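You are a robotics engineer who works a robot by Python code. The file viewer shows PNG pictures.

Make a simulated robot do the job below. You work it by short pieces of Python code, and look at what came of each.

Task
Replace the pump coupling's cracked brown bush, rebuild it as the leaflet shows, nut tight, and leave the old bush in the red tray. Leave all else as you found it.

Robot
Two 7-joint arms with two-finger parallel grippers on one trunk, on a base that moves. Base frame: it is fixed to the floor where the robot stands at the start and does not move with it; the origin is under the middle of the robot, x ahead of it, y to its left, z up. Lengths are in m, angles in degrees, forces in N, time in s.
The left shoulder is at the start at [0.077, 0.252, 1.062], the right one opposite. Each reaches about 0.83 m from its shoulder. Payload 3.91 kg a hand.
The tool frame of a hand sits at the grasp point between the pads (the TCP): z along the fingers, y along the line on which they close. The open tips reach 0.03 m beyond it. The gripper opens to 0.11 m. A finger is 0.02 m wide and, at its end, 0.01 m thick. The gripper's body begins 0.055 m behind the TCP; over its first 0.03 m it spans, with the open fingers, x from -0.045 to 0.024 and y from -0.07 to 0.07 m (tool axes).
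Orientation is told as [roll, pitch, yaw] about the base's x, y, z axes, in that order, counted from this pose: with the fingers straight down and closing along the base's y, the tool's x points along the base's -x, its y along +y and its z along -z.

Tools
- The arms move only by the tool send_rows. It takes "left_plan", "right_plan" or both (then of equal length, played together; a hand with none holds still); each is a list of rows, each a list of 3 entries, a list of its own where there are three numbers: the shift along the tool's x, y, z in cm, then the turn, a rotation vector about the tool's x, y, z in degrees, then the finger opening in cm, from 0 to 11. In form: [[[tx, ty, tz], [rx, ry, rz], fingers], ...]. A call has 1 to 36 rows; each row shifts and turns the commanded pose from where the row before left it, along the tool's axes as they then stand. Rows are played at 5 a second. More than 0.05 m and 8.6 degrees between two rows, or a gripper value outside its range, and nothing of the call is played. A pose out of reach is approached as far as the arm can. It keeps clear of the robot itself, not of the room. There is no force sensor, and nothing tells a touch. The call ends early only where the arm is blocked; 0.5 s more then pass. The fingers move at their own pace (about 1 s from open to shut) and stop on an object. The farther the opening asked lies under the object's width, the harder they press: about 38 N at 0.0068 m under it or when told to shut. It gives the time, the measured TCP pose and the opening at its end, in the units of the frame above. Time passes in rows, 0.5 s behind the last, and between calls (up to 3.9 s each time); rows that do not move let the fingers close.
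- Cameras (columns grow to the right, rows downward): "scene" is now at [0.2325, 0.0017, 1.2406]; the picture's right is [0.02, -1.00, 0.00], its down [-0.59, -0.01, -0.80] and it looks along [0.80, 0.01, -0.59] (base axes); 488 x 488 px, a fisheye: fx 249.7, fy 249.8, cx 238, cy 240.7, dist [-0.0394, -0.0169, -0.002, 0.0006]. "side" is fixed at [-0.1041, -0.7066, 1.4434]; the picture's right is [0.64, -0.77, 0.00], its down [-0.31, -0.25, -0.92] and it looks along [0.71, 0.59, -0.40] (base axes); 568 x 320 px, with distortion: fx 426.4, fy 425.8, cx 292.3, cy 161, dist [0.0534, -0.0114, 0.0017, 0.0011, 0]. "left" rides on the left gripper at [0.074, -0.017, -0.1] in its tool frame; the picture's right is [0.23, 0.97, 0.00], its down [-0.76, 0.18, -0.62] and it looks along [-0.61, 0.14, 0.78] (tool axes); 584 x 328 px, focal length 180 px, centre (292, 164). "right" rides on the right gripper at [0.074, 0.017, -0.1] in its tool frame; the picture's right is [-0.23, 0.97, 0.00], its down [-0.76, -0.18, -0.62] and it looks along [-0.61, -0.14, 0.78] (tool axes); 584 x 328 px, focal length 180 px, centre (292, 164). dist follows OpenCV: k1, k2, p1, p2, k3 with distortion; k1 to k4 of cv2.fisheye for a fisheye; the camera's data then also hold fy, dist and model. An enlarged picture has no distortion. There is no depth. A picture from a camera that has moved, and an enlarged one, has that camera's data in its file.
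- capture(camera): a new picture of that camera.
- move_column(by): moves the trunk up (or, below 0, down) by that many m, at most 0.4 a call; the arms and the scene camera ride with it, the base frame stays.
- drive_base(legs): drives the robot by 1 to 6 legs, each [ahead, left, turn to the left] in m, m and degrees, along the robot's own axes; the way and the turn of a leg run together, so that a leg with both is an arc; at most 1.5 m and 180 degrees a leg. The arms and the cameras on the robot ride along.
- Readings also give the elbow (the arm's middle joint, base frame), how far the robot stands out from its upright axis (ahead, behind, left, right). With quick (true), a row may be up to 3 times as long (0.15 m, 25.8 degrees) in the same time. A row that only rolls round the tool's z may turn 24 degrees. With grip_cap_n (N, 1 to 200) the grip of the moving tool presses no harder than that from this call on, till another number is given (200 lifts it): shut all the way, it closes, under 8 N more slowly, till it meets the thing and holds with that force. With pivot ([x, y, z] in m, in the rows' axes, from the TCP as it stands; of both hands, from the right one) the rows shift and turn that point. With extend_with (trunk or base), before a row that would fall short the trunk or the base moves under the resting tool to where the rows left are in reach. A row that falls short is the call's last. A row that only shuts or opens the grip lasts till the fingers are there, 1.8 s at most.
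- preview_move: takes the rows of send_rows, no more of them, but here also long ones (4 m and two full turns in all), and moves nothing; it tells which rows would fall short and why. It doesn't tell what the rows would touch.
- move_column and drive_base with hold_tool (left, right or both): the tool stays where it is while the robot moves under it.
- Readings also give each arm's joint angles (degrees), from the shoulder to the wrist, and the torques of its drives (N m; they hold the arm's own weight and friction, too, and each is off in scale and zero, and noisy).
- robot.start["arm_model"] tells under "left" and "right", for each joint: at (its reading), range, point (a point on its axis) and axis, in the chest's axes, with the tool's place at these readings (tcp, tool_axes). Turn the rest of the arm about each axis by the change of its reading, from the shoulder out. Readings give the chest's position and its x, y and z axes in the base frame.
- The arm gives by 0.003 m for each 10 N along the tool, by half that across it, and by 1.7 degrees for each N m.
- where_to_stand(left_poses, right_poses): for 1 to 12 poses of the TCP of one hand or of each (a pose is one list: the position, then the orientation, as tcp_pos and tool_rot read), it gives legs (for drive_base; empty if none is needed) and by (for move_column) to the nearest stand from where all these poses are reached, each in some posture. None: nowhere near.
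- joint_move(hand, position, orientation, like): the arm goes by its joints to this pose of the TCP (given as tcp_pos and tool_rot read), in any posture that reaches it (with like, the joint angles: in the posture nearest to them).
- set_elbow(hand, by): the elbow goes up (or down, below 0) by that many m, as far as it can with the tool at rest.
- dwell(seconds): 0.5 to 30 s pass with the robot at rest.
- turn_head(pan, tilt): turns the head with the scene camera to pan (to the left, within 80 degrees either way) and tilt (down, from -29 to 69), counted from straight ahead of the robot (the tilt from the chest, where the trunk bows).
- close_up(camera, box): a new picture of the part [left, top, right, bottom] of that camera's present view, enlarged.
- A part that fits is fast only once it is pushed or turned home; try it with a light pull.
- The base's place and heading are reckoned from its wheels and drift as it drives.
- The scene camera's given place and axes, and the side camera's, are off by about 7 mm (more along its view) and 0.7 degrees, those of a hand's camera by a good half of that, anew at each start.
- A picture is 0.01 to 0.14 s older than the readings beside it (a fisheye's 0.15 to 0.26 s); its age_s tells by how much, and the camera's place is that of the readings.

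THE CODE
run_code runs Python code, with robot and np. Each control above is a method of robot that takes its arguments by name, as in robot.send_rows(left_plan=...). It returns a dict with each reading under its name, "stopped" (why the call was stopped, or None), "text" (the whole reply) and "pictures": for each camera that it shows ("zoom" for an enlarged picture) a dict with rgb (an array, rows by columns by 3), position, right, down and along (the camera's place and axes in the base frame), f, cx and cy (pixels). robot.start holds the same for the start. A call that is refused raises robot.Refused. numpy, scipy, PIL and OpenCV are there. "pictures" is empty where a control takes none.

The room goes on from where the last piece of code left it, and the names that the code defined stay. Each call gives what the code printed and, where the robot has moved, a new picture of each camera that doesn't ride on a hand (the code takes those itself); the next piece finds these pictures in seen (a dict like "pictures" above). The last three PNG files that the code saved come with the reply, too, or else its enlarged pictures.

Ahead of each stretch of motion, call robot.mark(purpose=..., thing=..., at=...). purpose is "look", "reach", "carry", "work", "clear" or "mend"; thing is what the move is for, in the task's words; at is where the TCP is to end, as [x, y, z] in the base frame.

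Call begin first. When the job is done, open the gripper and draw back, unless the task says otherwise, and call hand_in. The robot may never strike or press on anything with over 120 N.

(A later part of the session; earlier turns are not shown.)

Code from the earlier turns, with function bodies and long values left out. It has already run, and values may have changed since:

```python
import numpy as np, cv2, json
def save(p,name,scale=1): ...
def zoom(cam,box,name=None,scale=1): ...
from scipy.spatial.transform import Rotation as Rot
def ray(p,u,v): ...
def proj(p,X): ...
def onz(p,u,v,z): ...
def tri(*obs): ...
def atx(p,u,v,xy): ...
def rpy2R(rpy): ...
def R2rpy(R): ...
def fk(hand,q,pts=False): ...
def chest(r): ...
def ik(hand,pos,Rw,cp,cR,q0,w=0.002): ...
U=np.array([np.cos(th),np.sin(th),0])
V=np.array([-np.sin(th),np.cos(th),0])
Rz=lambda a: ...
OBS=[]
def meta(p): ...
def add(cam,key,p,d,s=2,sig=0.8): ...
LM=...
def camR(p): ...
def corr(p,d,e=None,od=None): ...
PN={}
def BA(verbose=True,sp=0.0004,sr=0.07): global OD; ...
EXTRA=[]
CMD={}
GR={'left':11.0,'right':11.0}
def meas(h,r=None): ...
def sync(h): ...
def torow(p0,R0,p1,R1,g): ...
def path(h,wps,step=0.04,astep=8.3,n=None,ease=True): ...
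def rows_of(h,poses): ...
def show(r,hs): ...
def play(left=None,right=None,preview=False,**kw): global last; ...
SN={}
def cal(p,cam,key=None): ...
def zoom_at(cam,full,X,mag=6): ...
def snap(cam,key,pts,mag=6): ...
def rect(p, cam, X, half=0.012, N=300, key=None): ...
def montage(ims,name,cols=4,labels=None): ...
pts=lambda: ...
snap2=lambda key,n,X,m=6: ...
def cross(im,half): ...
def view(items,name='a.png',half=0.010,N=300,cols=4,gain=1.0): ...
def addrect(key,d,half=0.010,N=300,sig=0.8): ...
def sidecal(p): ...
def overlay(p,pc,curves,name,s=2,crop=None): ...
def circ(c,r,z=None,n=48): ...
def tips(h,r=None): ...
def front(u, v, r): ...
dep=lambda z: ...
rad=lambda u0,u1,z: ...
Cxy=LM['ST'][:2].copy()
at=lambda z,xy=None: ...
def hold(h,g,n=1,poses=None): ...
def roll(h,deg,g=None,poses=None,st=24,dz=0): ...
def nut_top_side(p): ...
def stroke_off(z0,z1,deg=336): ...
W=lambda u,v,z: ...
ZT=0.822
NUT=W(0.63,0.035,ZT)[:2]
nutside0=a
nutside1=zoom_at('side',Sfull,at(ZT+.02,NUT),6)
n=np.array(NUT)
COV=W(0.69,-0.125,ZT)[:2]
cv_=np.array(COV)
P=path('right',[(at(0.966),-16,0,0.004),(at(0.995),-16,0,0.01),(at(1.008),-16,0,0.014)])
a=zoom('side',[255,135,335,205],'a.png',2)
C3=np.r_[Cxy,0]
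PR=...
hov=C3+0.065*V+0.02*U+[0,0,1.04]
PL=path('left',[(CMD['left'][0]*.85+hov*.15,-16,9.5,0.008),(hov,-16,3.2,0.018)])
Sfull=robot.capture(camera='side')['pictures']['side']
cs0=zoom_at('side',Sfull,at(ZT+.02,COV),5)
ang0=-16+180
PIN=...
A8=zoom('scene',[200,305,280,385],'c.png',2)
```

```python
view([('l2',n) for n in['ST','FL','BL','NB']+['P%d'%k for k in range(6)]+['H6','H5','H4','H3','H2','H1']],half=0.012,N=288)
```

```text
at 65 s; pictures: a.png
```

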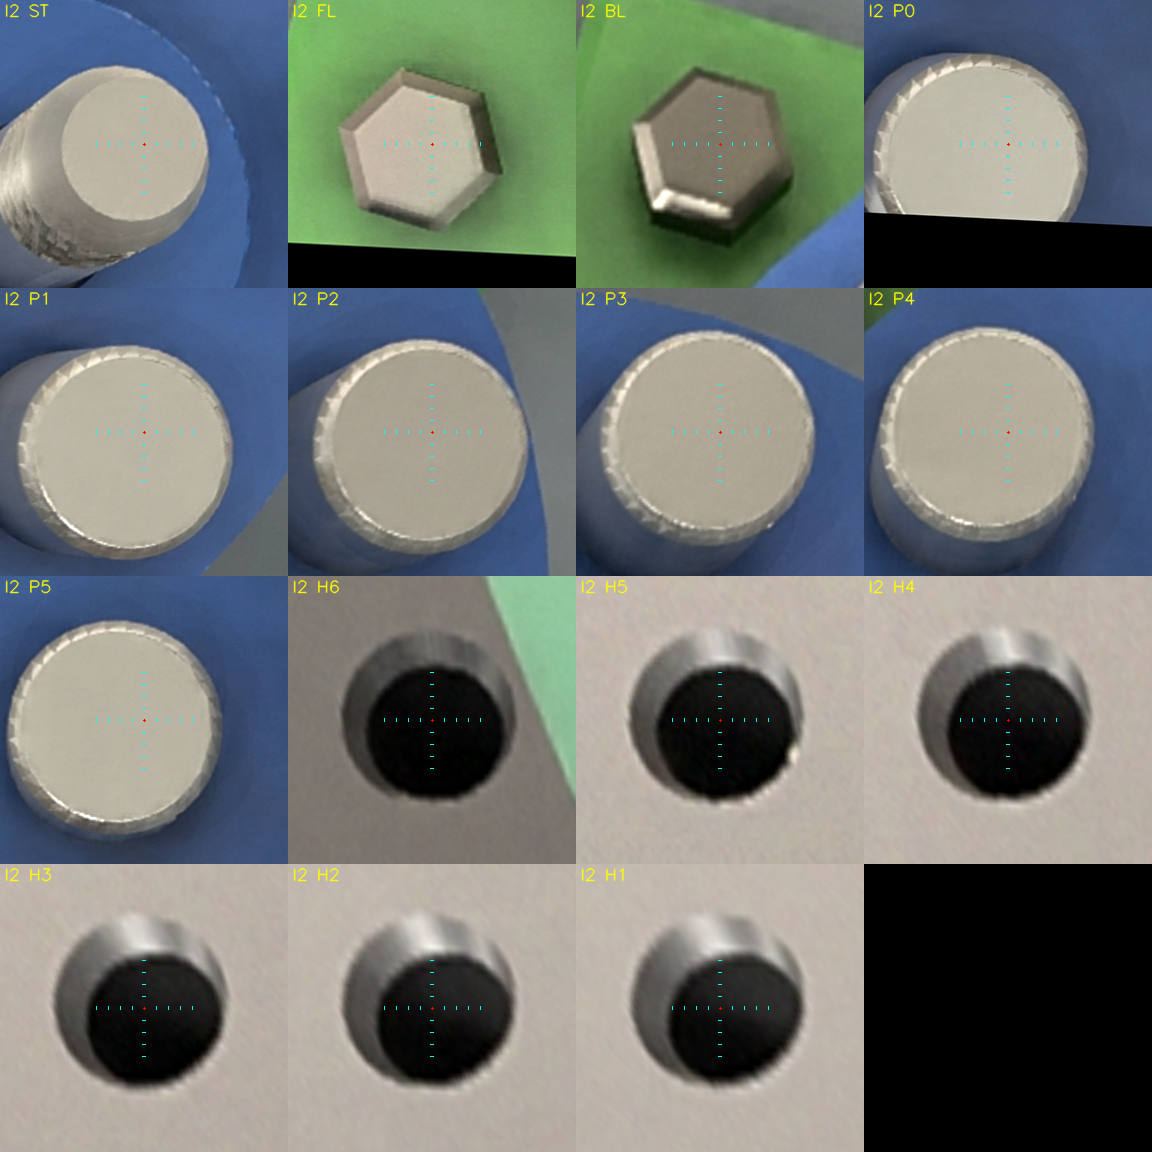

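```python
addrect('l2',dict(ST=(134.5,147),FL=(133,148),BL=(140,144.5),P0=(120,162),P1=(131,163),P2=(140,155.5),P3=(138,144),P4=(125,140),P5=(117,149.5),H6=(141.5,140),H5=(140,138.5),H4=(140.5,138),H3=(141,137),H2=(141,136.5),H1=(142,137.5)),half=0.012,N=288)
add('scene','s2',A8,dict(P3=(470,235),P4=(259,337),P2=(678,345),P5=(233,577),P1=(691,587),P0=(459,717),ST=(465,351)))
add('side','side',a,dict(P5=(418,385),P0=(425,452),P1=(568,483),P2=(697,444),P3=(680,378)))
EXTRA.append(lambda L,Cc,P: np.array([L['P%d'%k][2]-L['P0'][2] for k in range(1,6)])/1e-4)
BA()
print({k:((v[:3]*1e3).round(1),np.degrees(v[3:]).round(2)) for k,v in PN.items()})
for k in range(6):
    d=LM['P%d'%k]-LM['ST']; print(k,np.hypot(*d[:2]).round(4),np.degrees(np.arctan2(d[1],d[0])).round(1))
print(np.mean([LM['P%d'%k] for k in range(6)],0))
```

```text
cost 31.001634539520516 n 364 od [ 0.0001  0.0007 -0.0054]
FL [0.7004 0.0667 0.8363] [0.4 0.4 2. ]
FR [ 0.6629 -0.0599  0.8363] [0.3 0.3 2. ]
BR [ 0.7895 -0.0974  0.8363] [0.4 0.4 2. ]
BL [0.827  0.0291 0.8363] [0.5 0.5 2. ]
ST [ 0.7449 -0.0155  0.9569] [0.3 0.3 1.9]
NB [0.7006 0.2156 0.8537] [0.7 0.8 2.1]
H1 [1.0304 0.3451 0.8459] [1.4 1.2 2.1]
H2 [1.0138 0.3065 0.8459] [1.3 1.1 2.1]
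H3 [0.9971 0.2679 0.8459] [1.2 1.  2.1]
H4 [0.9805 0.2294 0.8459] [1.1 0.9 2.1]
H5 [0.9638 0.1908 0.8459] [1.  0.9 2.1]
H6 [0.9472 0.1522 0.8459] [0.9 0.8 2.1]
bFR [0.9191 0.1426 0.8226] [0.8 0.7 2.1]
P0 [ 0.6987 -0.0019  0.9213] [0.3 0.3 1.9]
P1 [ 0.71   -0.0487  0.9213] [0.3 0.3 1.9]
P2 [ 0.7562 -0.0624  0.9213] [0.4 0.4 1.9]
P3 [ 0.7911 -0.0293  0.9213] [0.4 0.4 1.9]
P4 [0.78   0.0176 0.9213] [0.4 0.4 1.9]
P5 [0.7337 0.0313 0.9213] [0.4 0.4 1.9]
scene [ 1.7  1.3 -6.4] [ 0.88  0.03 -0.05] sd [1.  1.6 1.5] [0.1  0.13 0.11]
side [ 1.  -2.1  6.2] [ 0.42  0.16 -0.04] sd [2.5 2.3 3.6] [0.11 0.15 0.15]
left [-1.8  0.2  1. ] [-0.2   0.06 -0.2 ] sd [0.7 1.2 1.5] [0.09 0.1  0.11]
right [-2.1  0.8  3.2] [0.22 0.03 0.51] sd [0.4 1.2 1.5] [0.07 0.09 0.11]
[]
{'l0': (array([-0.2,  0. ,  0.1]), array([-0.01,  0.01, -0.02])), 'l1': (array([ 0., -0.,  0.]), array([-0.01, -0.04, -0.01])), 'r1': (array([-0.1,  0.1, -0. ]), array([0.02, 0.03, 0.  ])), 's0': (array([ 0.2, -0. , -0.1]), array([-0.04,  0.02, -0.01])), 's1': (array([-0.3, -0.1, -0. ]), array([ 0.  , -0.01, -0.01])), 'side': (array([0., 0., 0.]), array([ 0.  , -0.01, -0.  ])), 'r2': (array([-0.2, -0. , -0.2]), array([-0.03,  0.03, -0.  ])), 'r3': (array([ 0.2, -0.3,  0.1]), array([-0.05, -0.02, -0.01])), 'r4': (array([0.1, 0.3, 0.1]), array([ 0.01, -0.  , -0.02])), 'l2': (array([ 0.1, -0.1, -0.1]), array([0.01, 0.01, 0.05])), 's2': (array([0.1, 0.1, 0.1]), array([ 0.03, -0.04,  0.02]))}
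0 0.0482 163.6
1 0.0482 -136.5
2 0.0482 -76.6
3 0.0482 -16.7
4 0.0482 43.4
5 0.0482 103.5
[ 0.7449 -0.0156  0.9213]
at 65 s; pictures: none, as the robot has not moved
```

```python
ZP=0.9378
def pxy(k): return LM['P%d'%k][:2].copy()
WAIT=W(0.70,-0.07,1.03)
robot.mark(purpose='reach',thing='pin 1 of 6',at=at(ZP,pxy(4)))
P0_=[(np.array(at(0.856,COV)),CMD['right'][1],0.0,-30),(np.array(at(0.856,COV)),CMD['right'][1],5.4,-30),(np.array(at(0.856,COV)),CMD['right'][1],5.4,-30),(np.array(at(0.857,COV)),CMD['right'][1],5.4,-30)]
sv=(CMD['right'],GR['right']); CMD['right']=(P0_[-1][0],P0_[-1][1]); GR['right']=5.4
PR=P0_+path('right',[(at(0.875,COV),-30,5.4,0.012),(at(0.92,COV),-28,5.4,0.03),(WAIT,-16,5.8,0.035)]); CMD['right'],GR['right']=sv
PL=path('left',[(at(0.985,pxy(4)),-16,3.0,0.016),(at(0.955,pxy(4)),-16,3.0,0.01),(at(ZP,pxy(4)),-16,3.0,0.006)])
print(len(PL),len(PR))
play(left=PL,right=PR)
snap('left','l3',{n:LM[n] for n in['ST','P4','P5','P3','P2','H6','H1']}|{'all':at(0.915,pxy(4))+[3]})
save(SN['l3']['all'],'b.png',1.5)
a=zoom('side',[255,135,335,205],'a.png',2)
```

```text
10 12
t 68.1 stopped: None
  left [0.7802 0.017  0.9372] [0.1, 0.1, -16.2] w 0.0302 err mm [ 0.2 -0.6 -0.6]
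    q [114.8, 20.6, -96.4, 100.4, -90.6, 83.8, -100.0] tau [19.88, 0.94, 8.13, 1.05, -0.09, -0.04, 0.11] chest [0.3611, 0.0905, 1.1701]
  right [ 0.6529 -0.2601  1.0306] [0.0, -0.2, -16.1] w 0.0577 err mm [-0.7  0.1  0.6]
    q [130.3, 57.9, -97.6, 121.9, -79.8, 90.5, -116.7] tau [13.13, -1.1, 8.27, 0.39, 0.12, 0.09, 0.15] chest [0.3611, 0.0905, 1.1701]
  TEXT ["left joints allow a turn about the tool's z of: [70.0, -270.0]", "right joints allow a turn about the tool's z of: [290.0, -50.0]"]
at 68 s; pictures: scene, side, b.png, a.png
```

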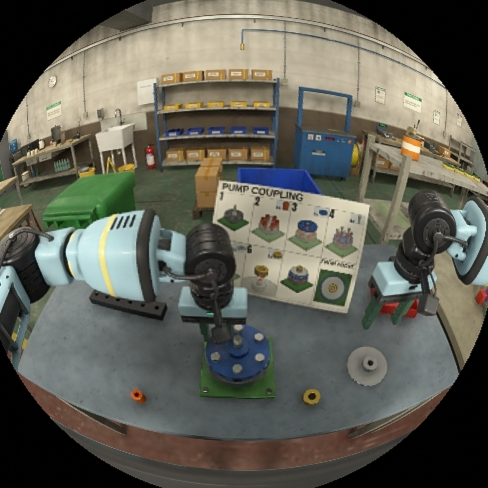

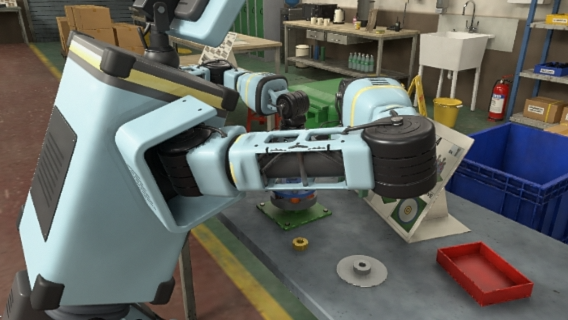

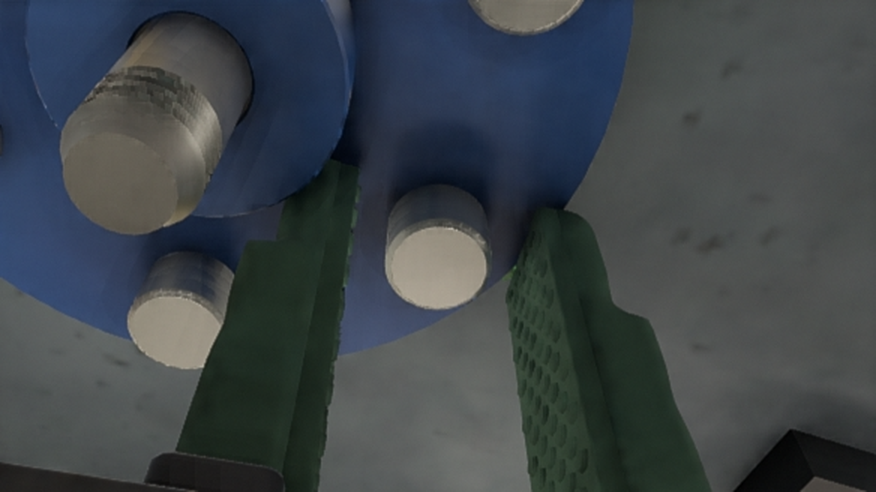

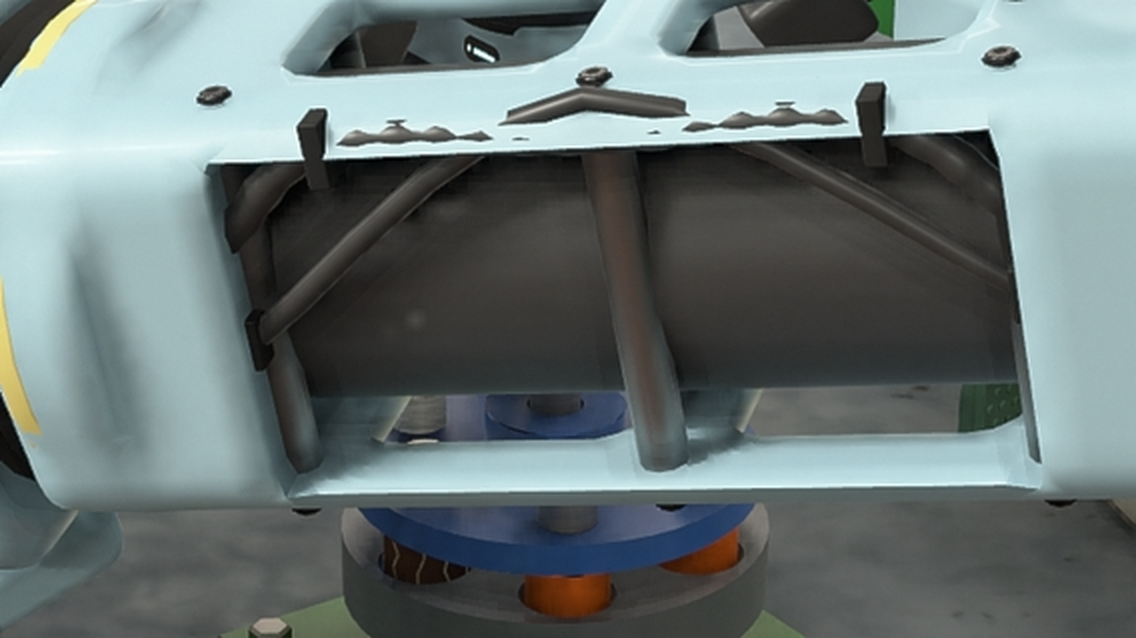

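```python
from scipy.ndimage import map_coordinates, gaussian_filter
def fitc(p,cam,X,r,search=0.003,key=None,arc=None,res=0.00008,clip=None,ret=False,sign=0):
    half=r+search+0.001; N=int(2*half/res); im=rect(p,cam,X,half,N,key).astype(float); k=2*half/N
    g=[gaussian_filter(im[...,c],1.3) for c in range(3)]
    gy=[np.gradient(c,axis=0) for c in g]; gx=[np.gradient(c,axis=1) for c in g]
    t=np.linspace(0,2*np.pi,120,endpoint=False)   # base-frame angle
    if arc is not None: t=np.radians(np.linspace(arc[0],arc[1],120))
    dy=-np.cos(t); dx=-np.sin(t); c0=(N-1)/2
    def score(oy,ox):
        Y=c0+oy[:,None]+dy*r/k; Xx=c0+ox[:,None]+dx*r/k
        comp=[map_coordinates(gy[c],[Y,Xx],order=1)*dy+map_coordinates(gx[c],[Y,Xx],order=1)*dx for c in range(3)]
        m=np.sqrt(sum(c**2 for c in comp)) if sign==0 else np.maximum(sign*sum(comp),0)
        return np.sqrt(m).mean(1)
    s=np.arange(-search/k,search/k+.1,1.5); oy,ox=[a.ravel() for a in np.meshgrid(s,s,indexing='ij')]
    sc=score(oy,ox); b=sc.argmax(); s=np.arange(-2,2.1,.25); a1,a2=[a.ravel() for a in np.meshgrid(s,s,indexing='ij')]
    oy2,ox2=oy[b]+a1,ox[b]+a2; sc2=score(oy2,ox2); b=sc2.argmax()
    P=np.array(X[:3],float)+[-oy2[b]*k,-ox2[b]*k,0]
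    vis=np.clip(im*(220/np.percentile(im,99)),0,255).astype(np.uint8)
    for yy,xx in list(zip(c0+oy2[b]+dy*r/k,c0+ox2[b]+dx*r/k))[::3]: cv2.circle(vis,(int(round(xx)),int(round(yy))),1,(255,0,0),-1)
    vis=cv2.resize(vis,(290,290),interpolation=cv2.INTER_AREA)
    return P,float(sc2[b]/np.median(sc)),vis
def addfit(key,n,r,use=True,**kw):
    S=SN[key]; k=key if key in PN else None
    P,q,vis=fitc(S[n],S['cam'],LM[n],r,key=k,**kw)
    if use:
        u,v=proj(cal(S[n],S['cam'],k),P)[0]; OBS.append((S['cam'],key,meta(S[n]),n,u,v,0.8))
    print(key,n,((P-LM[n])*1e3).round(2),round(q,2)); return vis
ims=[addfit('l3','ST',0.006,False),addfit('l3','P4',0.008,False),addfit('l2','P4',0.008,False),addfit('l2','H6',0.00725,False),addfit('r15','ST',0.006,False),addfit('r5','ST',0.006,False),addfit('l3','P3',0.008,False)]
montage(ims,'c.png')
robot.mark(purpose='carry',thing='pin 1 of 6',at=at(0.89,LM['H1']))
play(left=hold('left',0.0,1))
snap('left','l4',{'P4':LM['P4']})
play(left=path('left',[(at(ZP+0.008,pxy(4)),-16,0,0.004),(at(ZP+0.04,pxy(4)),-16,0,0.011),(at(ZP+0.065,pxy(4)),-16,0,0.013)]))
snap('left','l5',{'P4':list(LM['P4']+[0,0,.04])+[4],'hole':at(0.9084,pxy(4)),'ST':LM['ST']})
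montage([np.asarray(SN['l4']['P4']['rgb']),np.asarray(SN['l5']['P4']['rgb'])],'b.png',2)
Rf=robot.capture(camera='right')['pictures']['right']; save(Rf,'a.png',2)
```

```text
l3 ST [ 0.16 -0.68  0.  ] 3.3
l3 P4 [ 0.2  -0.56  0.  ] 3.7
l2 P4 [-0.24  0.08  0.  ] 2.73
l2 H6 [-0.04  0.04  0.  ] 2.66
r15 ST [-0.74  0.2   0.  ] 3.98
r5 ST [-1.42 -0.44  0.  ] 2.87
l3 P3 [ 0.2  -0.82  0.  ] 2.62
t 68.7 stopped: None
  left [0.7812 0.0174 0.9364] [0.1, 0.1, -16.2] w 0.0163 err mm [ 1.2 -0.2 -1.4]
    q [114.8, 20.5, -96.4, 100.2, -90.6, 83.9, -100.2] tau [19.33, 0.13, 7.73, 1.18, -0.09, -0.07, 0.11] chest [0.3612, 0.0908, 1.1701]
  TEXT ["left joints allow a turn about the tool's z of: [70.0, -270.0]"]
t 70.5 stopped: None
  left [0.7806 0.0177 1.0021] [0.1, 0.1, -16.2] w 0.0163 err mm [ 0.6  0.1 -0.7]
    q [120.1, 20.8, -91.7, 100.4, -84.6, 89.5, -100.4] tau [19.82, 0.36, 8.08, 0.17, -0.05, -0.02, 0.12] chest [0.3612, 0.0908, 1.1701]
  TEXT ["left joints allow a turn about the tool's z of: [70.0, -300.0]"]
at 71 s; pictures: scene, side, c.png, b.png, a.png
```

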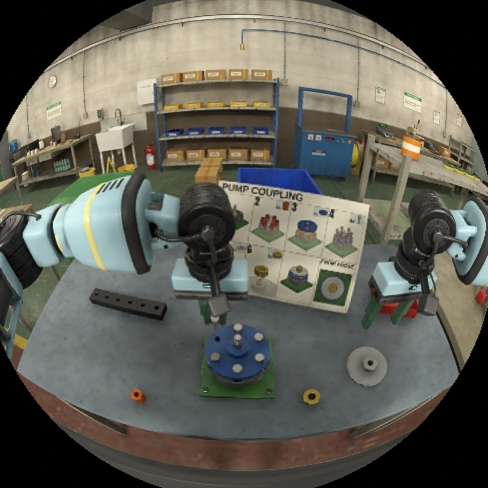

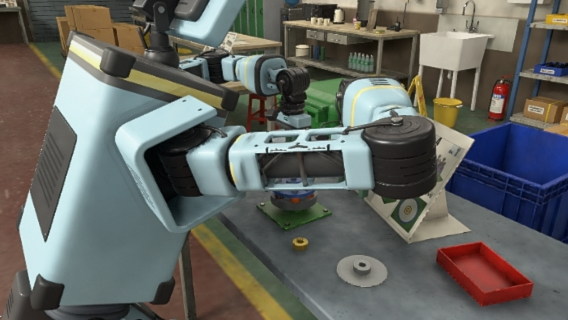

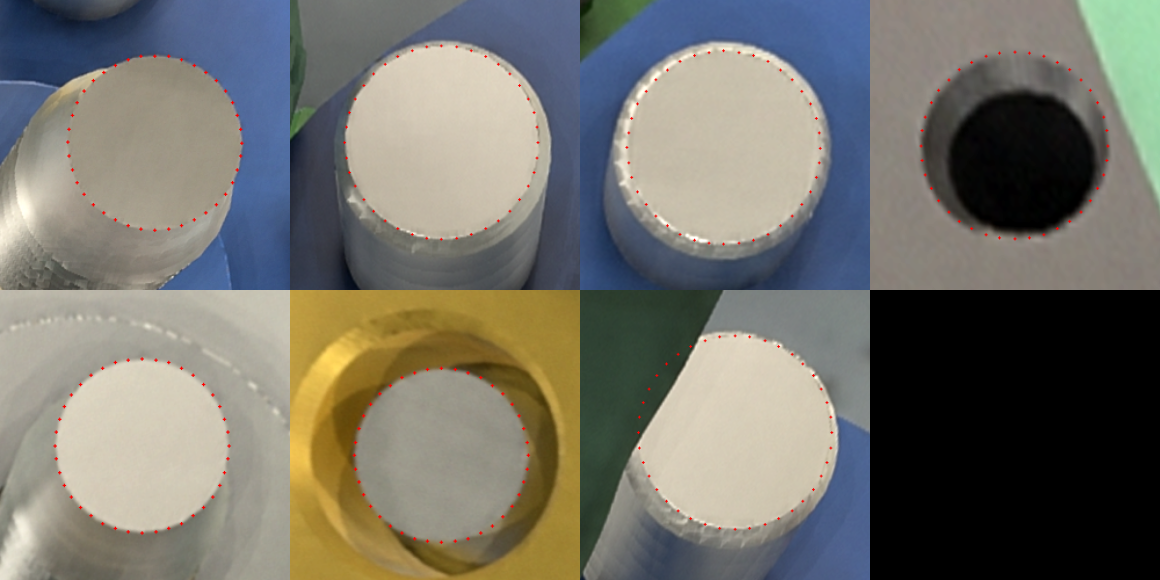

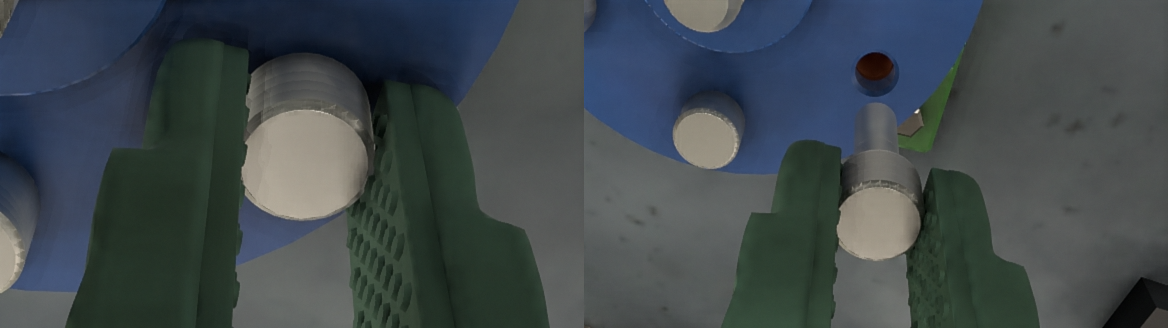

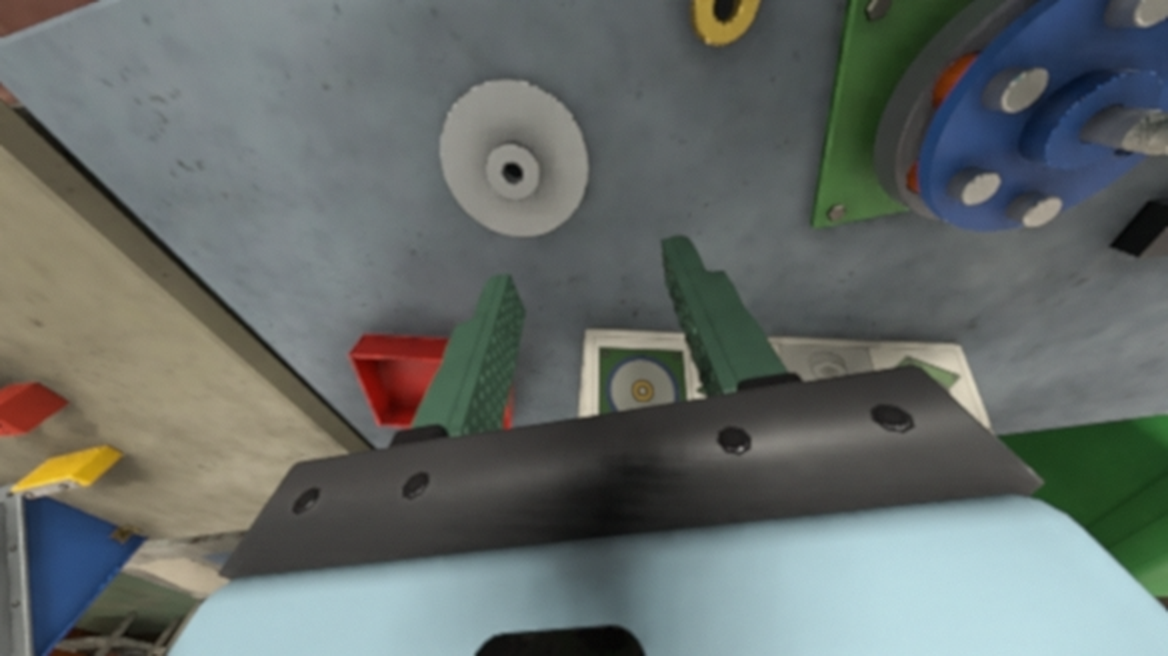

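```python
Sc=robot.capture(camera='scene')['pictures']['scene']
b=zoom_at('scene',Sc,at(0.96,pxy(4)),6); 
tp,tR=meas('left'); ztop=LM['P4'][2]+(tp[2]-0.9366)
pz=zoom_at('left',SN['l5']['full'],[tp[0],tp[1],ztop-0.02],6); SN['l5']['pin']=pz
P,q,vis=fitc(pz,'left',[tp[0],tp[1],ztop],0.008); print(P,q,'in tool',tR.T@(P-tp))
curves=[circ(P,0.008),circ(P,0.009,ztop-0.013)]+[circ(P,0.005,ztop-L,24) for L in(0.043,0.053)]
overlay(pz,cal(pz,'left'),curves,'a.png',2)
overlay(b,cal(b,'scene'),curves,'b.png',2)
```

```text
[0.7794 0.018  0.9868] 3.7403108762736714 in tool [ 0.0012 -0.      0.0153]
at 71 s; pictures: a.png, b.png
```

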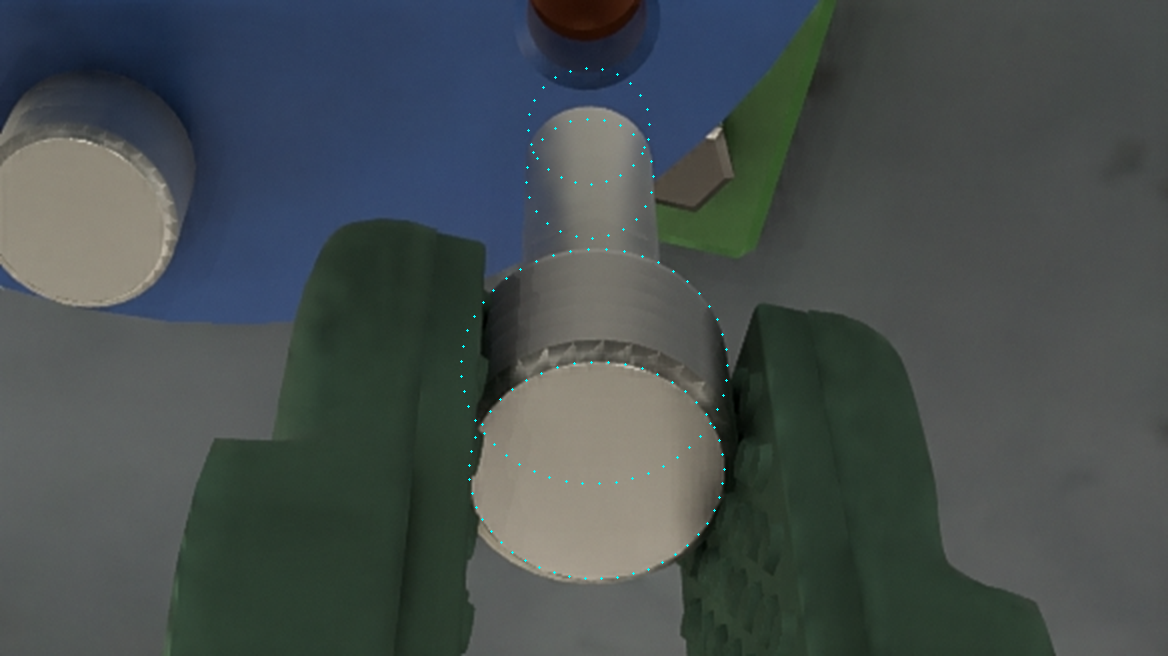

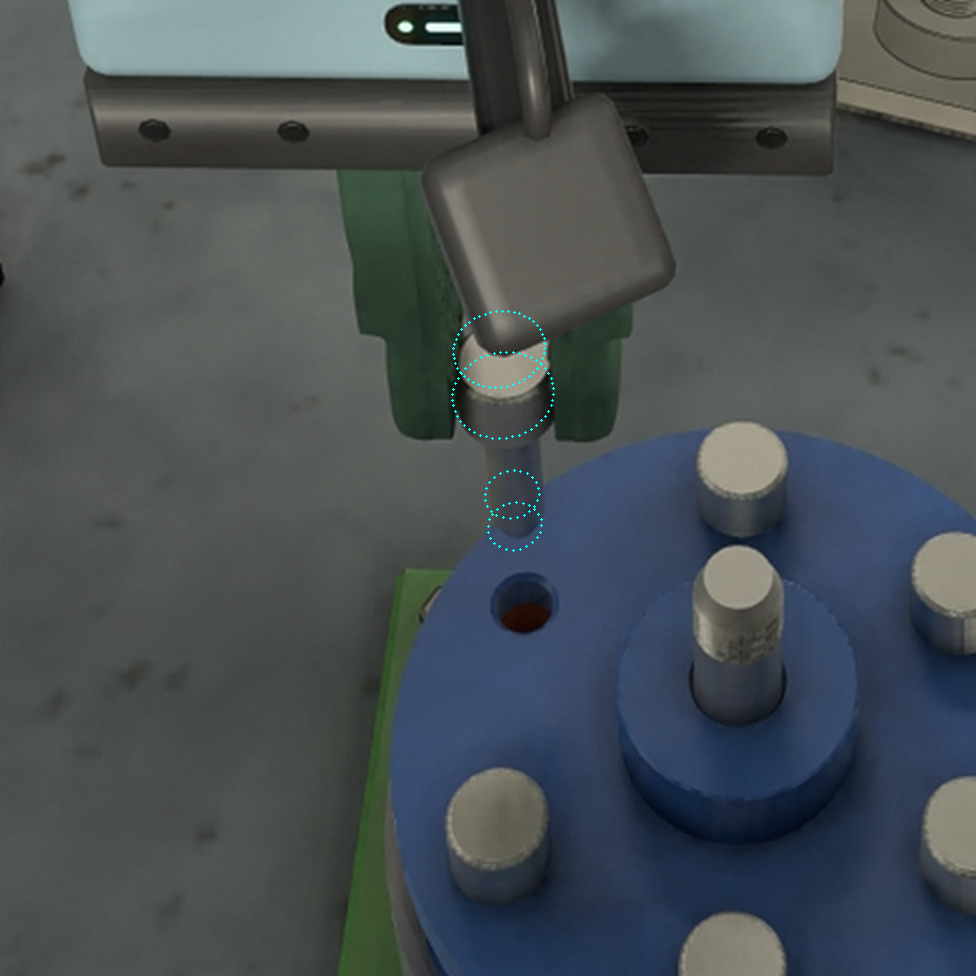

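```python
for k,S in SN.items():
    h=S['cam']; p,R=meas(h,S['read']); f=S['full']; cp_,cR_=S['cmd']
    Rc=camR(f)
    print(k,'cam in read tool',(R.T@(f['position']-p)*1e3).round(1),'in cmd tool',(cR_.T@(f['position']-cp_)*1e3).round(1),Rot.from_matrix(R.T@Rc).as_euler('xyz',degrees=True).round(2),Rot.from_matrix(cR_.T@Rc).as_euler('xyz',degrees=True).round(2))
```

```text
r2 cam in read tool [  74.1   18.1 -100.7] in cmd tool [  73.9   18.  -100.5] [-38.49  -0.06 103.08] [-38.71  -0.11 103.08]
r3 cam in read tool [  74.4   18.1 -100.3] in cmd tool [  73.6   17.2 -100. ] [-38.77  -0.04 103.28] [-38.58  -0.09 103.18]
r4 cam in read tool [ 74.1  17.1 -99.1] in cmd tool [ 74.1  17.7 -99.2] [-38.59   0.07 102.93] [-38.5    0.05 102.93]
r5 cam in read tool [ 75.   19.2 -97.8] in cmd tool [ 74.8  18.3 -98.9] [-38.57  -0.02 103.1 ] [-38.54   0.08 102.8 ]
r6 cam in read tool [ 74.3  18.1 -98.2] in cmd tool [ 73.9  17.4 -99.3] [-38.57  -0.03 103.19] [-38.57  -0.03 103.19]
r7 cam in read tool [ 73.1  18.9 -98. ] in cmd tool [ 73.5  17.4 -99.6] [-38.56   0.05 103.14] [-38.35   0.1  102.84]
r8 cam in read tool [ 72.1  17.4 -97.7] in cmd tool [ 73.7  16.4 -98.8] [-38.58  -0.11 103.21] [-38.44   0.06 102.91]
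r9 cam in read tool [ 72.9  16.7 -99.6] in cmd tool [ 73.7  16.7 -98.6] [-38.52   0.08 103.2 ] [-38.62   0.11 103.1 ]
r10 cam in read tool [ 74.2  17.7 -98.7] in cmd tool [ 73.8  17.2 -98.8] [-38.47  -0.08 103.08] [-38.44   0.02 103.08]
r11 cam in read tool [ 74.9  16.1 -99.7] in cmd tool [ 74.   16.4 -98.4] [-38.71   0.09 103.16] [-38.52   0.05 103.06]
r12 cam in read tool [ 73.2  17.6 -98.5] in cmd tool [ 74.1  17.6 -99.1] [-38.58   0.01 103.16] [-38.65   0.13 103.16]
r13 cam in read tool [ 73.2  17.2 -98.2] in cmd tool [ 72.7  16.9 -99.4] [-38.59   0.07 103.16] [-38.49   0.05 102.96]
r14 cam in read tool [ 74.1  16.6 -99.5] in cmd tool [ 73.1  15.3 -99. ] [-38.64   0.08 103.15] [-38.54   0.06 102.95]
r15 cam in read tool [ 73.9  16.6 -97.2] in cmd tool [ 74.4  16.1 -99.3] [-38.61  -0.01 103.09] [-38.51  -0.03 102.89]
r16 cam in read tool [ 73.9  16.6 -97.2] in cmd tool [ 74.4  16.4 -99.3] [-38.6    0.02 103.08] [-38.51  -0.   102.88]
r17 cam in read tool [ 73.2  17.8 -99.4] in cmd tool [  73.4   16.6 -100.8] [-38.56  -0.02 103.14] [-38.44   0.05 102.94]
r18 cam in read tool [ 72.1  17.6 -99.7] in cmd tool [  73.    17.2 -102.9] [-38.41  -0.03 103.1 ] [-38.62  -0.08 102.9 ]
l2 cam in read tool [ 72.4 -17.3 -99.1] in cmd tool [ 71.6 -16.7 -99.7] [-38.54  -0.    76.77] [-38.64  -0.02  76.97]
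l3 cam in read tool [ 72.3 -17.  -99.2] in cmd tool [ 71.8 -17.5 -98.7] [-38.52  -0.05  76.92] [-38.45   0.07  77.12]
l4 cam in read tool [  72.5  -16.1 -100. ] in cmd tool [ 71.1 -15.9 -98.7] [-38.53   0.03  76.88] [-38.46   0.15  77.08]
l5 cam in read tool [  72.7  -17.2 -100. ] in cmd tool [ 72.  -16.8 -99.4] [-38.63  -0.09  76.84] [-38.56   0.03  77.04]
at 71 s; pictures: none, as the robot has not moved
```

```python
def tocam(p,cam,X):
    q=cal(p,cam); return camR(q).T@(np.array(X)-q['position'])
def fromcam(p,cam,Xc):
    q=cal(p,cam); return q['position']+camR(q)@Xc
Pg,_,_=fitc(SN['l4']['P4'],'left',LM['P4'],0.008); XC=tocam(SN['l4']['P4'],'left',Pg); print(Pg,XC)
PINL=0.0453
def pin_meas(key,XC,hole=None,hr=0.00725):
    S=snap('left',key,{}); f=S['full']; X=fromcam(f,'left',XC)
    S['pin']=zoom_at('left',f,X-[0,0,0.022]); 
    top,q1,v1=fitc(S['pin'],'left',X,0.008,search=0.002)
    d=cal(f,'left')['position']-top; a0=np.degrees(np.arctan2(d[1],d[0]))
    ims=[v1]; out={'top':top}
    tipz=top[2]-PINL
    if hole is None or tipz>hole[2]:
        tip,q2,v2=fitc(S['pin'],'left',top-[0,0,PINL],0.005,search=0.002,arc=(a0-85,a0+85)); ims.append(v2); out['tip']=tip
        print(key,'top',top,round(q1,1),'tip-top mm',((tip-top)*1e3).round(2),round(q2,1))
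    if hole is not None:
        S['hole']=zoom_at('left',f,hole)
        hc,q3,v3=fitc(S['hole'],'left',hole,hr,search=0.0025,arc=(a0-125,a0+125)); ims.append(v3); out['hole']=hc
        print('   hole-model mm',((hc-hole)*1e3).round(2),round(q3,1),'hole-top',((hc-top)*1e3).round(2),'hole-tip',((hc-out.get('tip',top))*1e3).round(2))
    out['ims']=ims; return out
m=pin_meas('l6',XC)
# pin's offset from the commanded tool pose
OFF=CMD['left'][1].T@(m['top']-CMD['left'][0]); print('OFF',OFF)
YP=13.5
def over(xy,yaw,off): return np.array(xy[:2])-(rpy2R([0,0,yaw])@off)[:2]
h=over(LM['H1'],YP,OFF); zh=LM['H1'][2]+0.008+PINL+OFF[2]; p0=CMD['left'][0][:2]
P=path('left',[(at(1.008,p0*.93+h*.07),-13,0,0.03),(at(0.985,p0*.3+h*.7),8,0,0.045),(at(0.95,p0*.05+h*.95),YP,0,0.035),(at(zh,h),YP,0,0.014)])
play(left=P,preview=True)
play(left=P)
m=pin_meas('l7',XC,LM['H1']); montage(m['ims'],'a.png'); save(SN['l7']['pin'],'b.png',1.5)
```

```text
[0.7802 0.0188 0.9213] [ 0.0022 -0.0152  0.1346]
l6 top [0.7792 0.018  0.9871] 2.9 tip-top mm [  0.04  -0.08 -45.3 ] 3.4
OFF [0.0008 0.0002 0.0157]
14 rows: every row is in reach
t 73.7 stopped: None
  left [1.0326 0.3437 0.9133] [0.1, 0.2, 13.6] w 0.0163 err mm [ 1.3 -1.4 -1.6]
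    q [109.6, 45.9, -93.2, 58.9, -89.2, 83.0, -137.2] tau [21.34, 0.86, 6.75, 0.66, -0.17, -0.12, 0.11] chest [0.3611, 0.0921, 1.1719]
  TEXT ["left joints allow a turn about the tool's z of: [30.0, -310.0]"]
l7 top [1.0309 0.3429 0.8986] 2.8 tip-top mm [ -0.02  -0.18 -45.3 ] 4.3
   hole-model mm [ 1.22 -1.79  0.  ] 3.2 hole-top [  0.75   0.4  -52.67] hole-tip [ 0.77  0.58 -7.37]
at 74 s; pictures: scene, side, a.png, b.png
```

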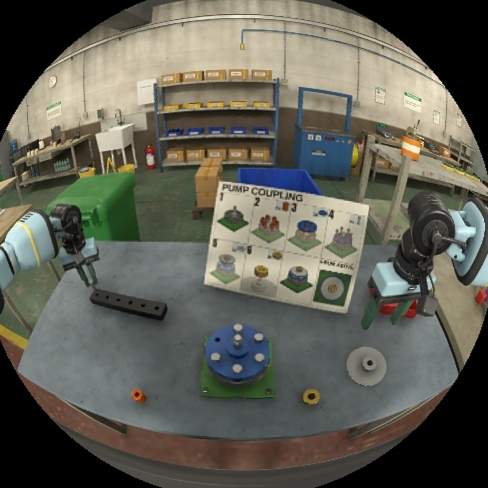

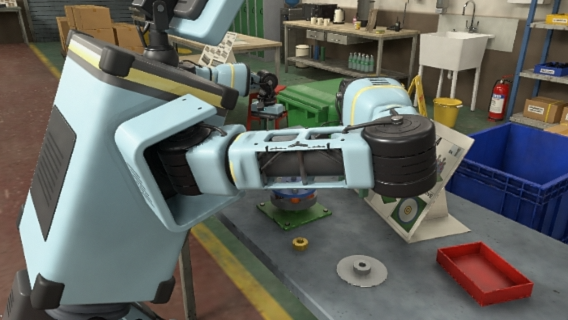

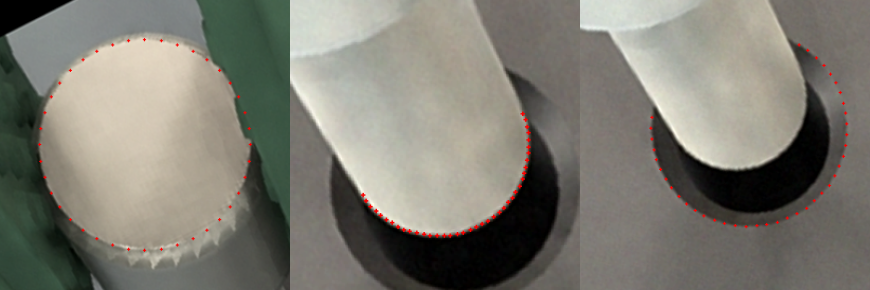

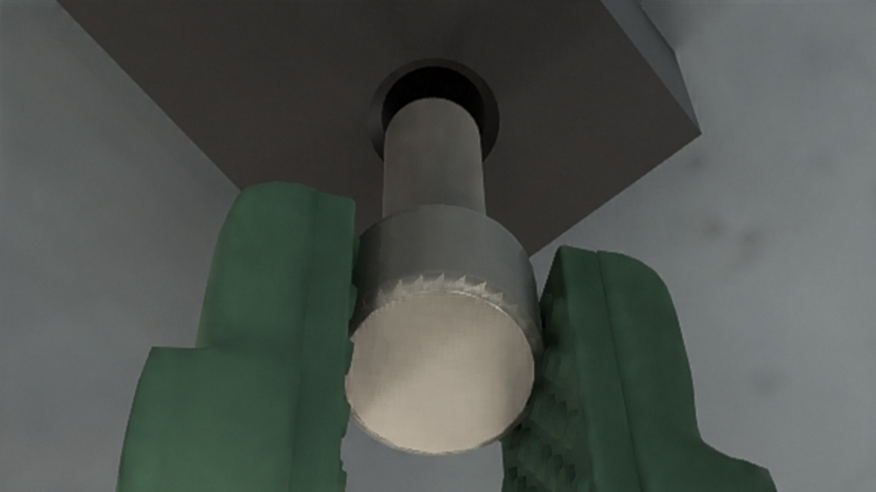

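```python
def insert_path(h,m,depth,gain=0.8,g=0):
    c=CMD[h][0].copy(); d=(m['hole']-m['tip']); xy=c[:2]+gain*d[:2]; z0=c[2]+d[2]  # z0: shank's end level with the hole's rim
    return path(h,[(at(z0+0.0035,xy),None,g,0.004),(at(z0-0.003,xy),None,g,0.0033),(at(z0-depth,xy),None,g,0.005)]),xy,z0
P,xy,z0=insert_path('left',m,0.017)
play(left=P)
S=snap('left','l8',{'pin':list(m['top']-[0,0,0.04]),'H2':LM['H2'],'H3':LM['H3']}); save(S['pin'],'b.png',1.5)
X=fromcam(S['full'],'left',XC); top,q,v=fitc(S['pin'],'left',X,0.008,search=0.002); print(top,(top-X)*1e3)
```

```text
t 75.2 stopped: None
  left [1.0339 0.3449 0.8916] [0.1, 0.1, 13.7] w 0.0163 err mm [ 2.  -0.6  1.1]
    q [107.3, 45.0, -93.3, 57.1, -89.6, 80.6, -138.0] tau [19.15, 1.45, 5.88, 0.5, 0.0, -0.23, 0.02] chest [0.3607, 0.092, 1.172]
  TEXT ["left joints allow a turn about the tool's z of: [30.0, -310.0]"]
[1.0314 0.3443 0.8766] [0.0328 0.0128 0.    ]
at 75 s; pictures: scene, side, b.png
```

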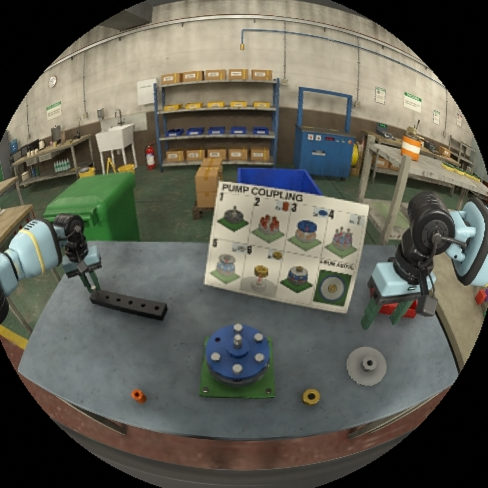

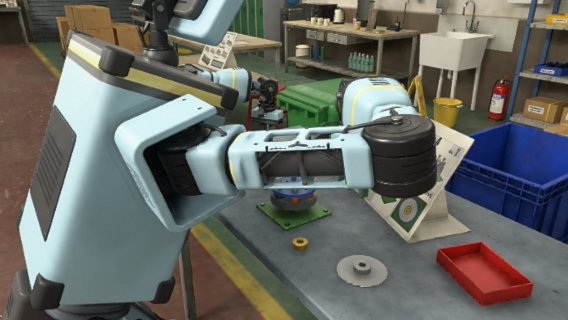

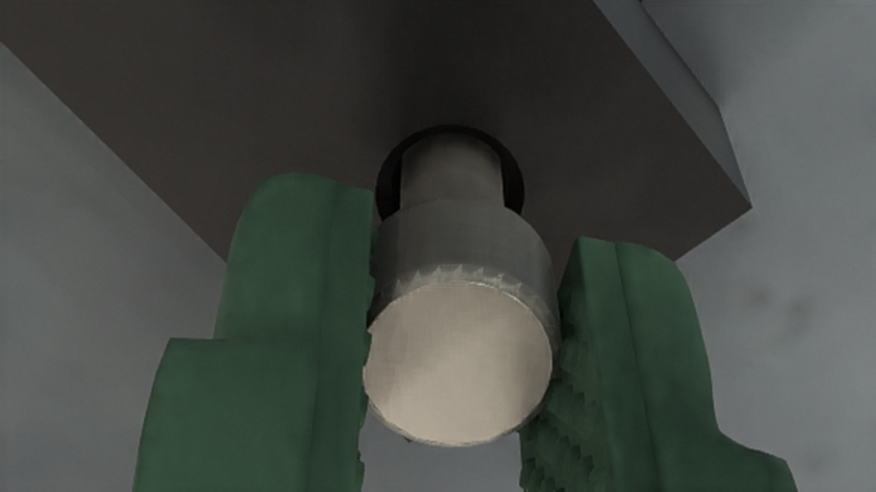

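```python
RACKPOSE={}
robot.mark(purpose='clear',thing='pin 1 of 6',at=at(0.92,xy))
play(left=hold('left',2.7,1))
S=snap('left','l9',{'pin':list(m['top']-[0,0,0.04])}); save(S['pin'],'b.png',1.5)
top2,q,v=fitc(S['pin'],'left',top,0.008,search=0.004); print(top2,(top2-top)*1e3,q)
RACKPOSE[1]=(CMD['left'][0].copy(),top2)
def go_pin(k,label):
    robot.mark(purpose='reach',thing=label,at=at(ZP,pxy(k)))
    p0=CMD['left'][0].copy(); t=pxy(k)
    zc=0.997 if k in(0,1,2) else 0.972
    P=path('left',[(at(p0[2]+0.012,p0[:2]),YP,2.7,0.012),(at(p0[2]+0.04,p0[:2]*.98+t*.02),YP,2.7,0.03),(at(zc,p0[:2]*.6+t*.4),YP,2.7,0.048),(at(zc+.004,p0[:2]*.12+t*.88),YP,2.7,0.048),(at(max(zc-.012,0.968),t),YP,2.7,0.025),(at(0.955,t),YP,2.7,0.016),(at(ZP+.0005,t),YP,2.7,0.009)])
    return play(left=P)
go_pin(3,'pin 2 of 6')
S=snap('left','l10',{'P3':LM['P3'],'ST':LM['ST'],'all':at(0.915,pxy(3))+[3]}); save(S['all'],'a.png',1.5)
ims=[addfit('l10','P3',0.008,False),addfit('l10','ST',0.006,False)]
Pg=fitc(S['P3'],'left',LM['P3'],0.008)[0]; print('XC',tocam(S['P3'],'left',Pg),XC)
```

```text
t 75.8 stopped: None
  left [1.0338 0.3442 0.8898] [0.1, 0.1, 13.6] w 0.0264 err mm [ 1.9 -1.3 -0.7]
    q [107.2, 45.0, -93.4, 57.1, -89.6, 80.5, -137.9] tau [20.88, 2.22, 6.75, 0.79, -0.06, -0.07, 0.09] chest [0.3609, 0.092, 1.1719]
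  TEXT ["left joints allow a turn about the tool's z of: [30.0, -310.0]"]
[1.0318 0.3433 0.8766] [ 0.42 -0.94  0.  ] 4.1228622985161865
t 79.6 stopped: None
  left [ 0.7922 -0.0293  0.9368] [0.1, 0.1, 13.7] w 0.0264 err mm [ 1.1  0.  -1.5]
    q [114.2, 12.5, -95.5, 89.6, -90.0, 84.4, -73.1] tau [20.18, 0.14, 7.89, 0.99, -0.1, -0.11, 0.16] chest [0.3622, 0.0915, 1.1699]
  TEXT ["left joints allow a turn about the tool's z of: [90.0, -240.0]"]
l10 P3 [0.54 1.4  0.  ] 3.07
l10 ST [0.44 1.   0.  ] 3.94
XC [ 0.0031 -0.0144  0.1366] [ 0.0022 -0.0152  0.1346]
at 80 s; pictures: scene, side, b.png, a.png
```

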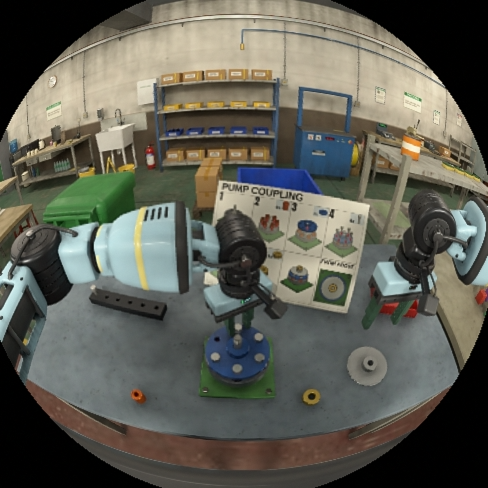

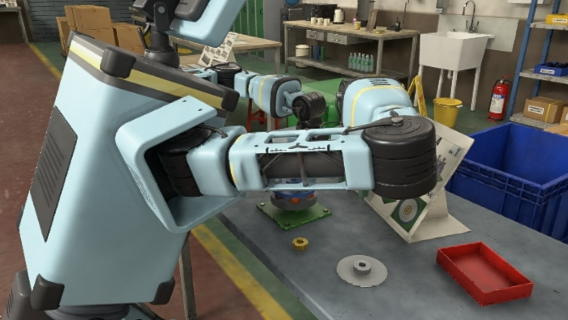

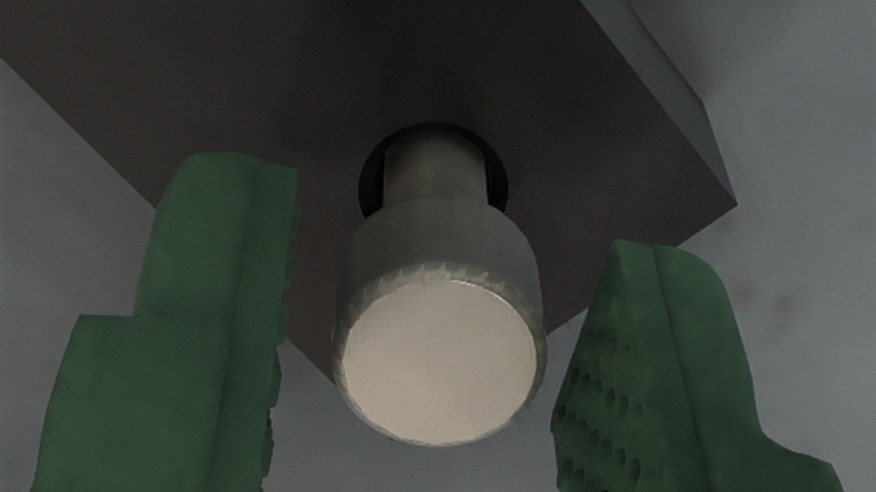

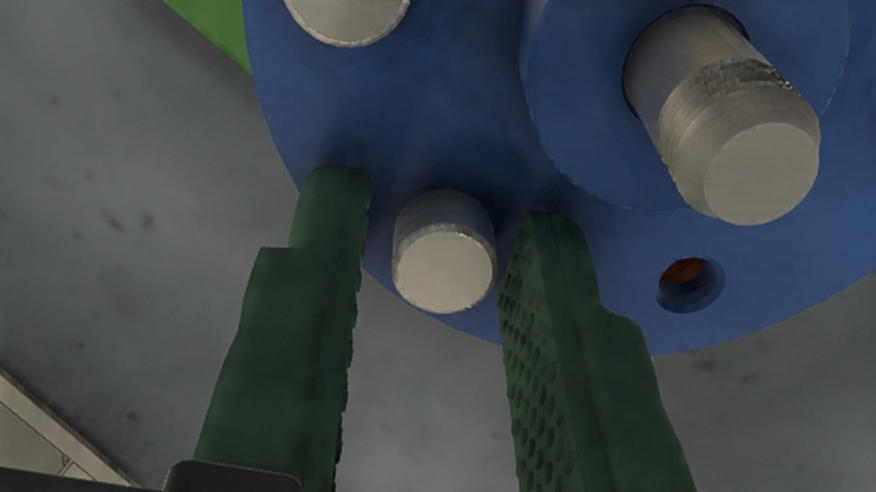

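```python
XC0=XC.copy(); OFF0=OFF.copy(); RCOR=np.array([0.0006,0.0004]); GRASP={}
def centre_on(key,n,X,r=0.008,ref=None,h='left',**kw):
    S=SN[key]; P,q,vis=fitc(S[n],h,X,r,**kw); Xc=tocam(S[n],h,P)
    d=P-fromcam(S[n],h,XC0 if ref is None else ref); print(key,n,'off grip centre mm',(d*1e3).round(2),round(q,1)); return d,q,vis
def pull_pin(k,j,key,label):
    global XC,m
    d,q,vis=centre_on(key,'P%d'%k,LM['P%d'%k]); assert q>2.2 and np.hypot(*d[:2])<0.0026
    S=SN[key]; XC=tocam(S['full'],'left',fromcam(S['full'],'left',XC0)+[0,0,d[2]])
    c=CMD['left'][0].copy(); p0=c[:2]+0.8*d[:2]; GRASP[k]=np.r_[p0,c[2]]
    H=LM['H%d'%j]; h=over(H[:2]+RCOR,YP,OFF0); zh=H[2]+0.008+PINL+OFF0[2]+0.0005
    robot.mark(purpose='carry',thing=label,at=at(0.892,h))
    P=path('left',[(at(c[2],p0),YP,GR['left'])]); P=hold('left',0.0,1,P)
    zc=1.032 if k in(0,1) else 1.003
    sv=CMD['left'],GR['left']; CMD['left']=(P[-1][0],P[-1][1]); GR['left']=0.0
    P+=path('left',[(at(c[2]+0.006,p0),YP,0,0.006),(at(c[2]+0.038,p0),YP,0,0.011),(at(zc-0.006,p0),YP,0,0.025),(at(zc,p0*.93+h*.07),YP,0,0.03),(at(zc,p0*.7+h*.3),YP,0,0.04),(at(0.985,p0*.3+h*.7),YP,0,0.046),(at(0.955,p0*.04+h*.96),YP,0,0.035),(at(zh,h),YP,0,0.014)])
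    CMD['left'],GR['left']=sv
    r=play(left=P); assert r['stopped'] is None and 0.014<r['left_gripper_width']<0.019
    m=pin_meas(key+'h',XC,H); return [vis]+m['ims']
ims=pull_pin(3,2,'l10','pin 2 of 6'); montage(ims,'a.png'); save(SN['l10h']['pin'],'b.png',1.5)
```

```text
l10 P3 off grip centre mm [ 1.23  1.54 -1.09] 3.1
t 84.8 stopped: None
  left [1.0151 0.3064 0.9139] [0.1, 0.1, 13.6] w 0.0164 err mm [-0.1 -0.5 -1.5]
    q [110.8, 45.4, -94.5, 65.7, -89.2, 82.7, -129.8] tau [21.14, 1.42, 7.27, 0.79, -0.17, -0.13, 0.12] chest [0.3615, 0.0922, 1.1706]
  TEXT ["left joints allow a turn about the tool's z of: [40.0, -300.0]"]
l10h top [1.0156 0.3055 0.8991] 2.5 tip-top mm [  0.    -0.12 -45.3 ] 4.2
   hole-model mm [ 2.3  -1.47  0.  ] 3.3 hole-top [  0.47  -0.51 -53.21] hole-tip [ 0.47 -0.39 -7.91]
at 85 s; pictures: scene, side, a.png, b.png
```

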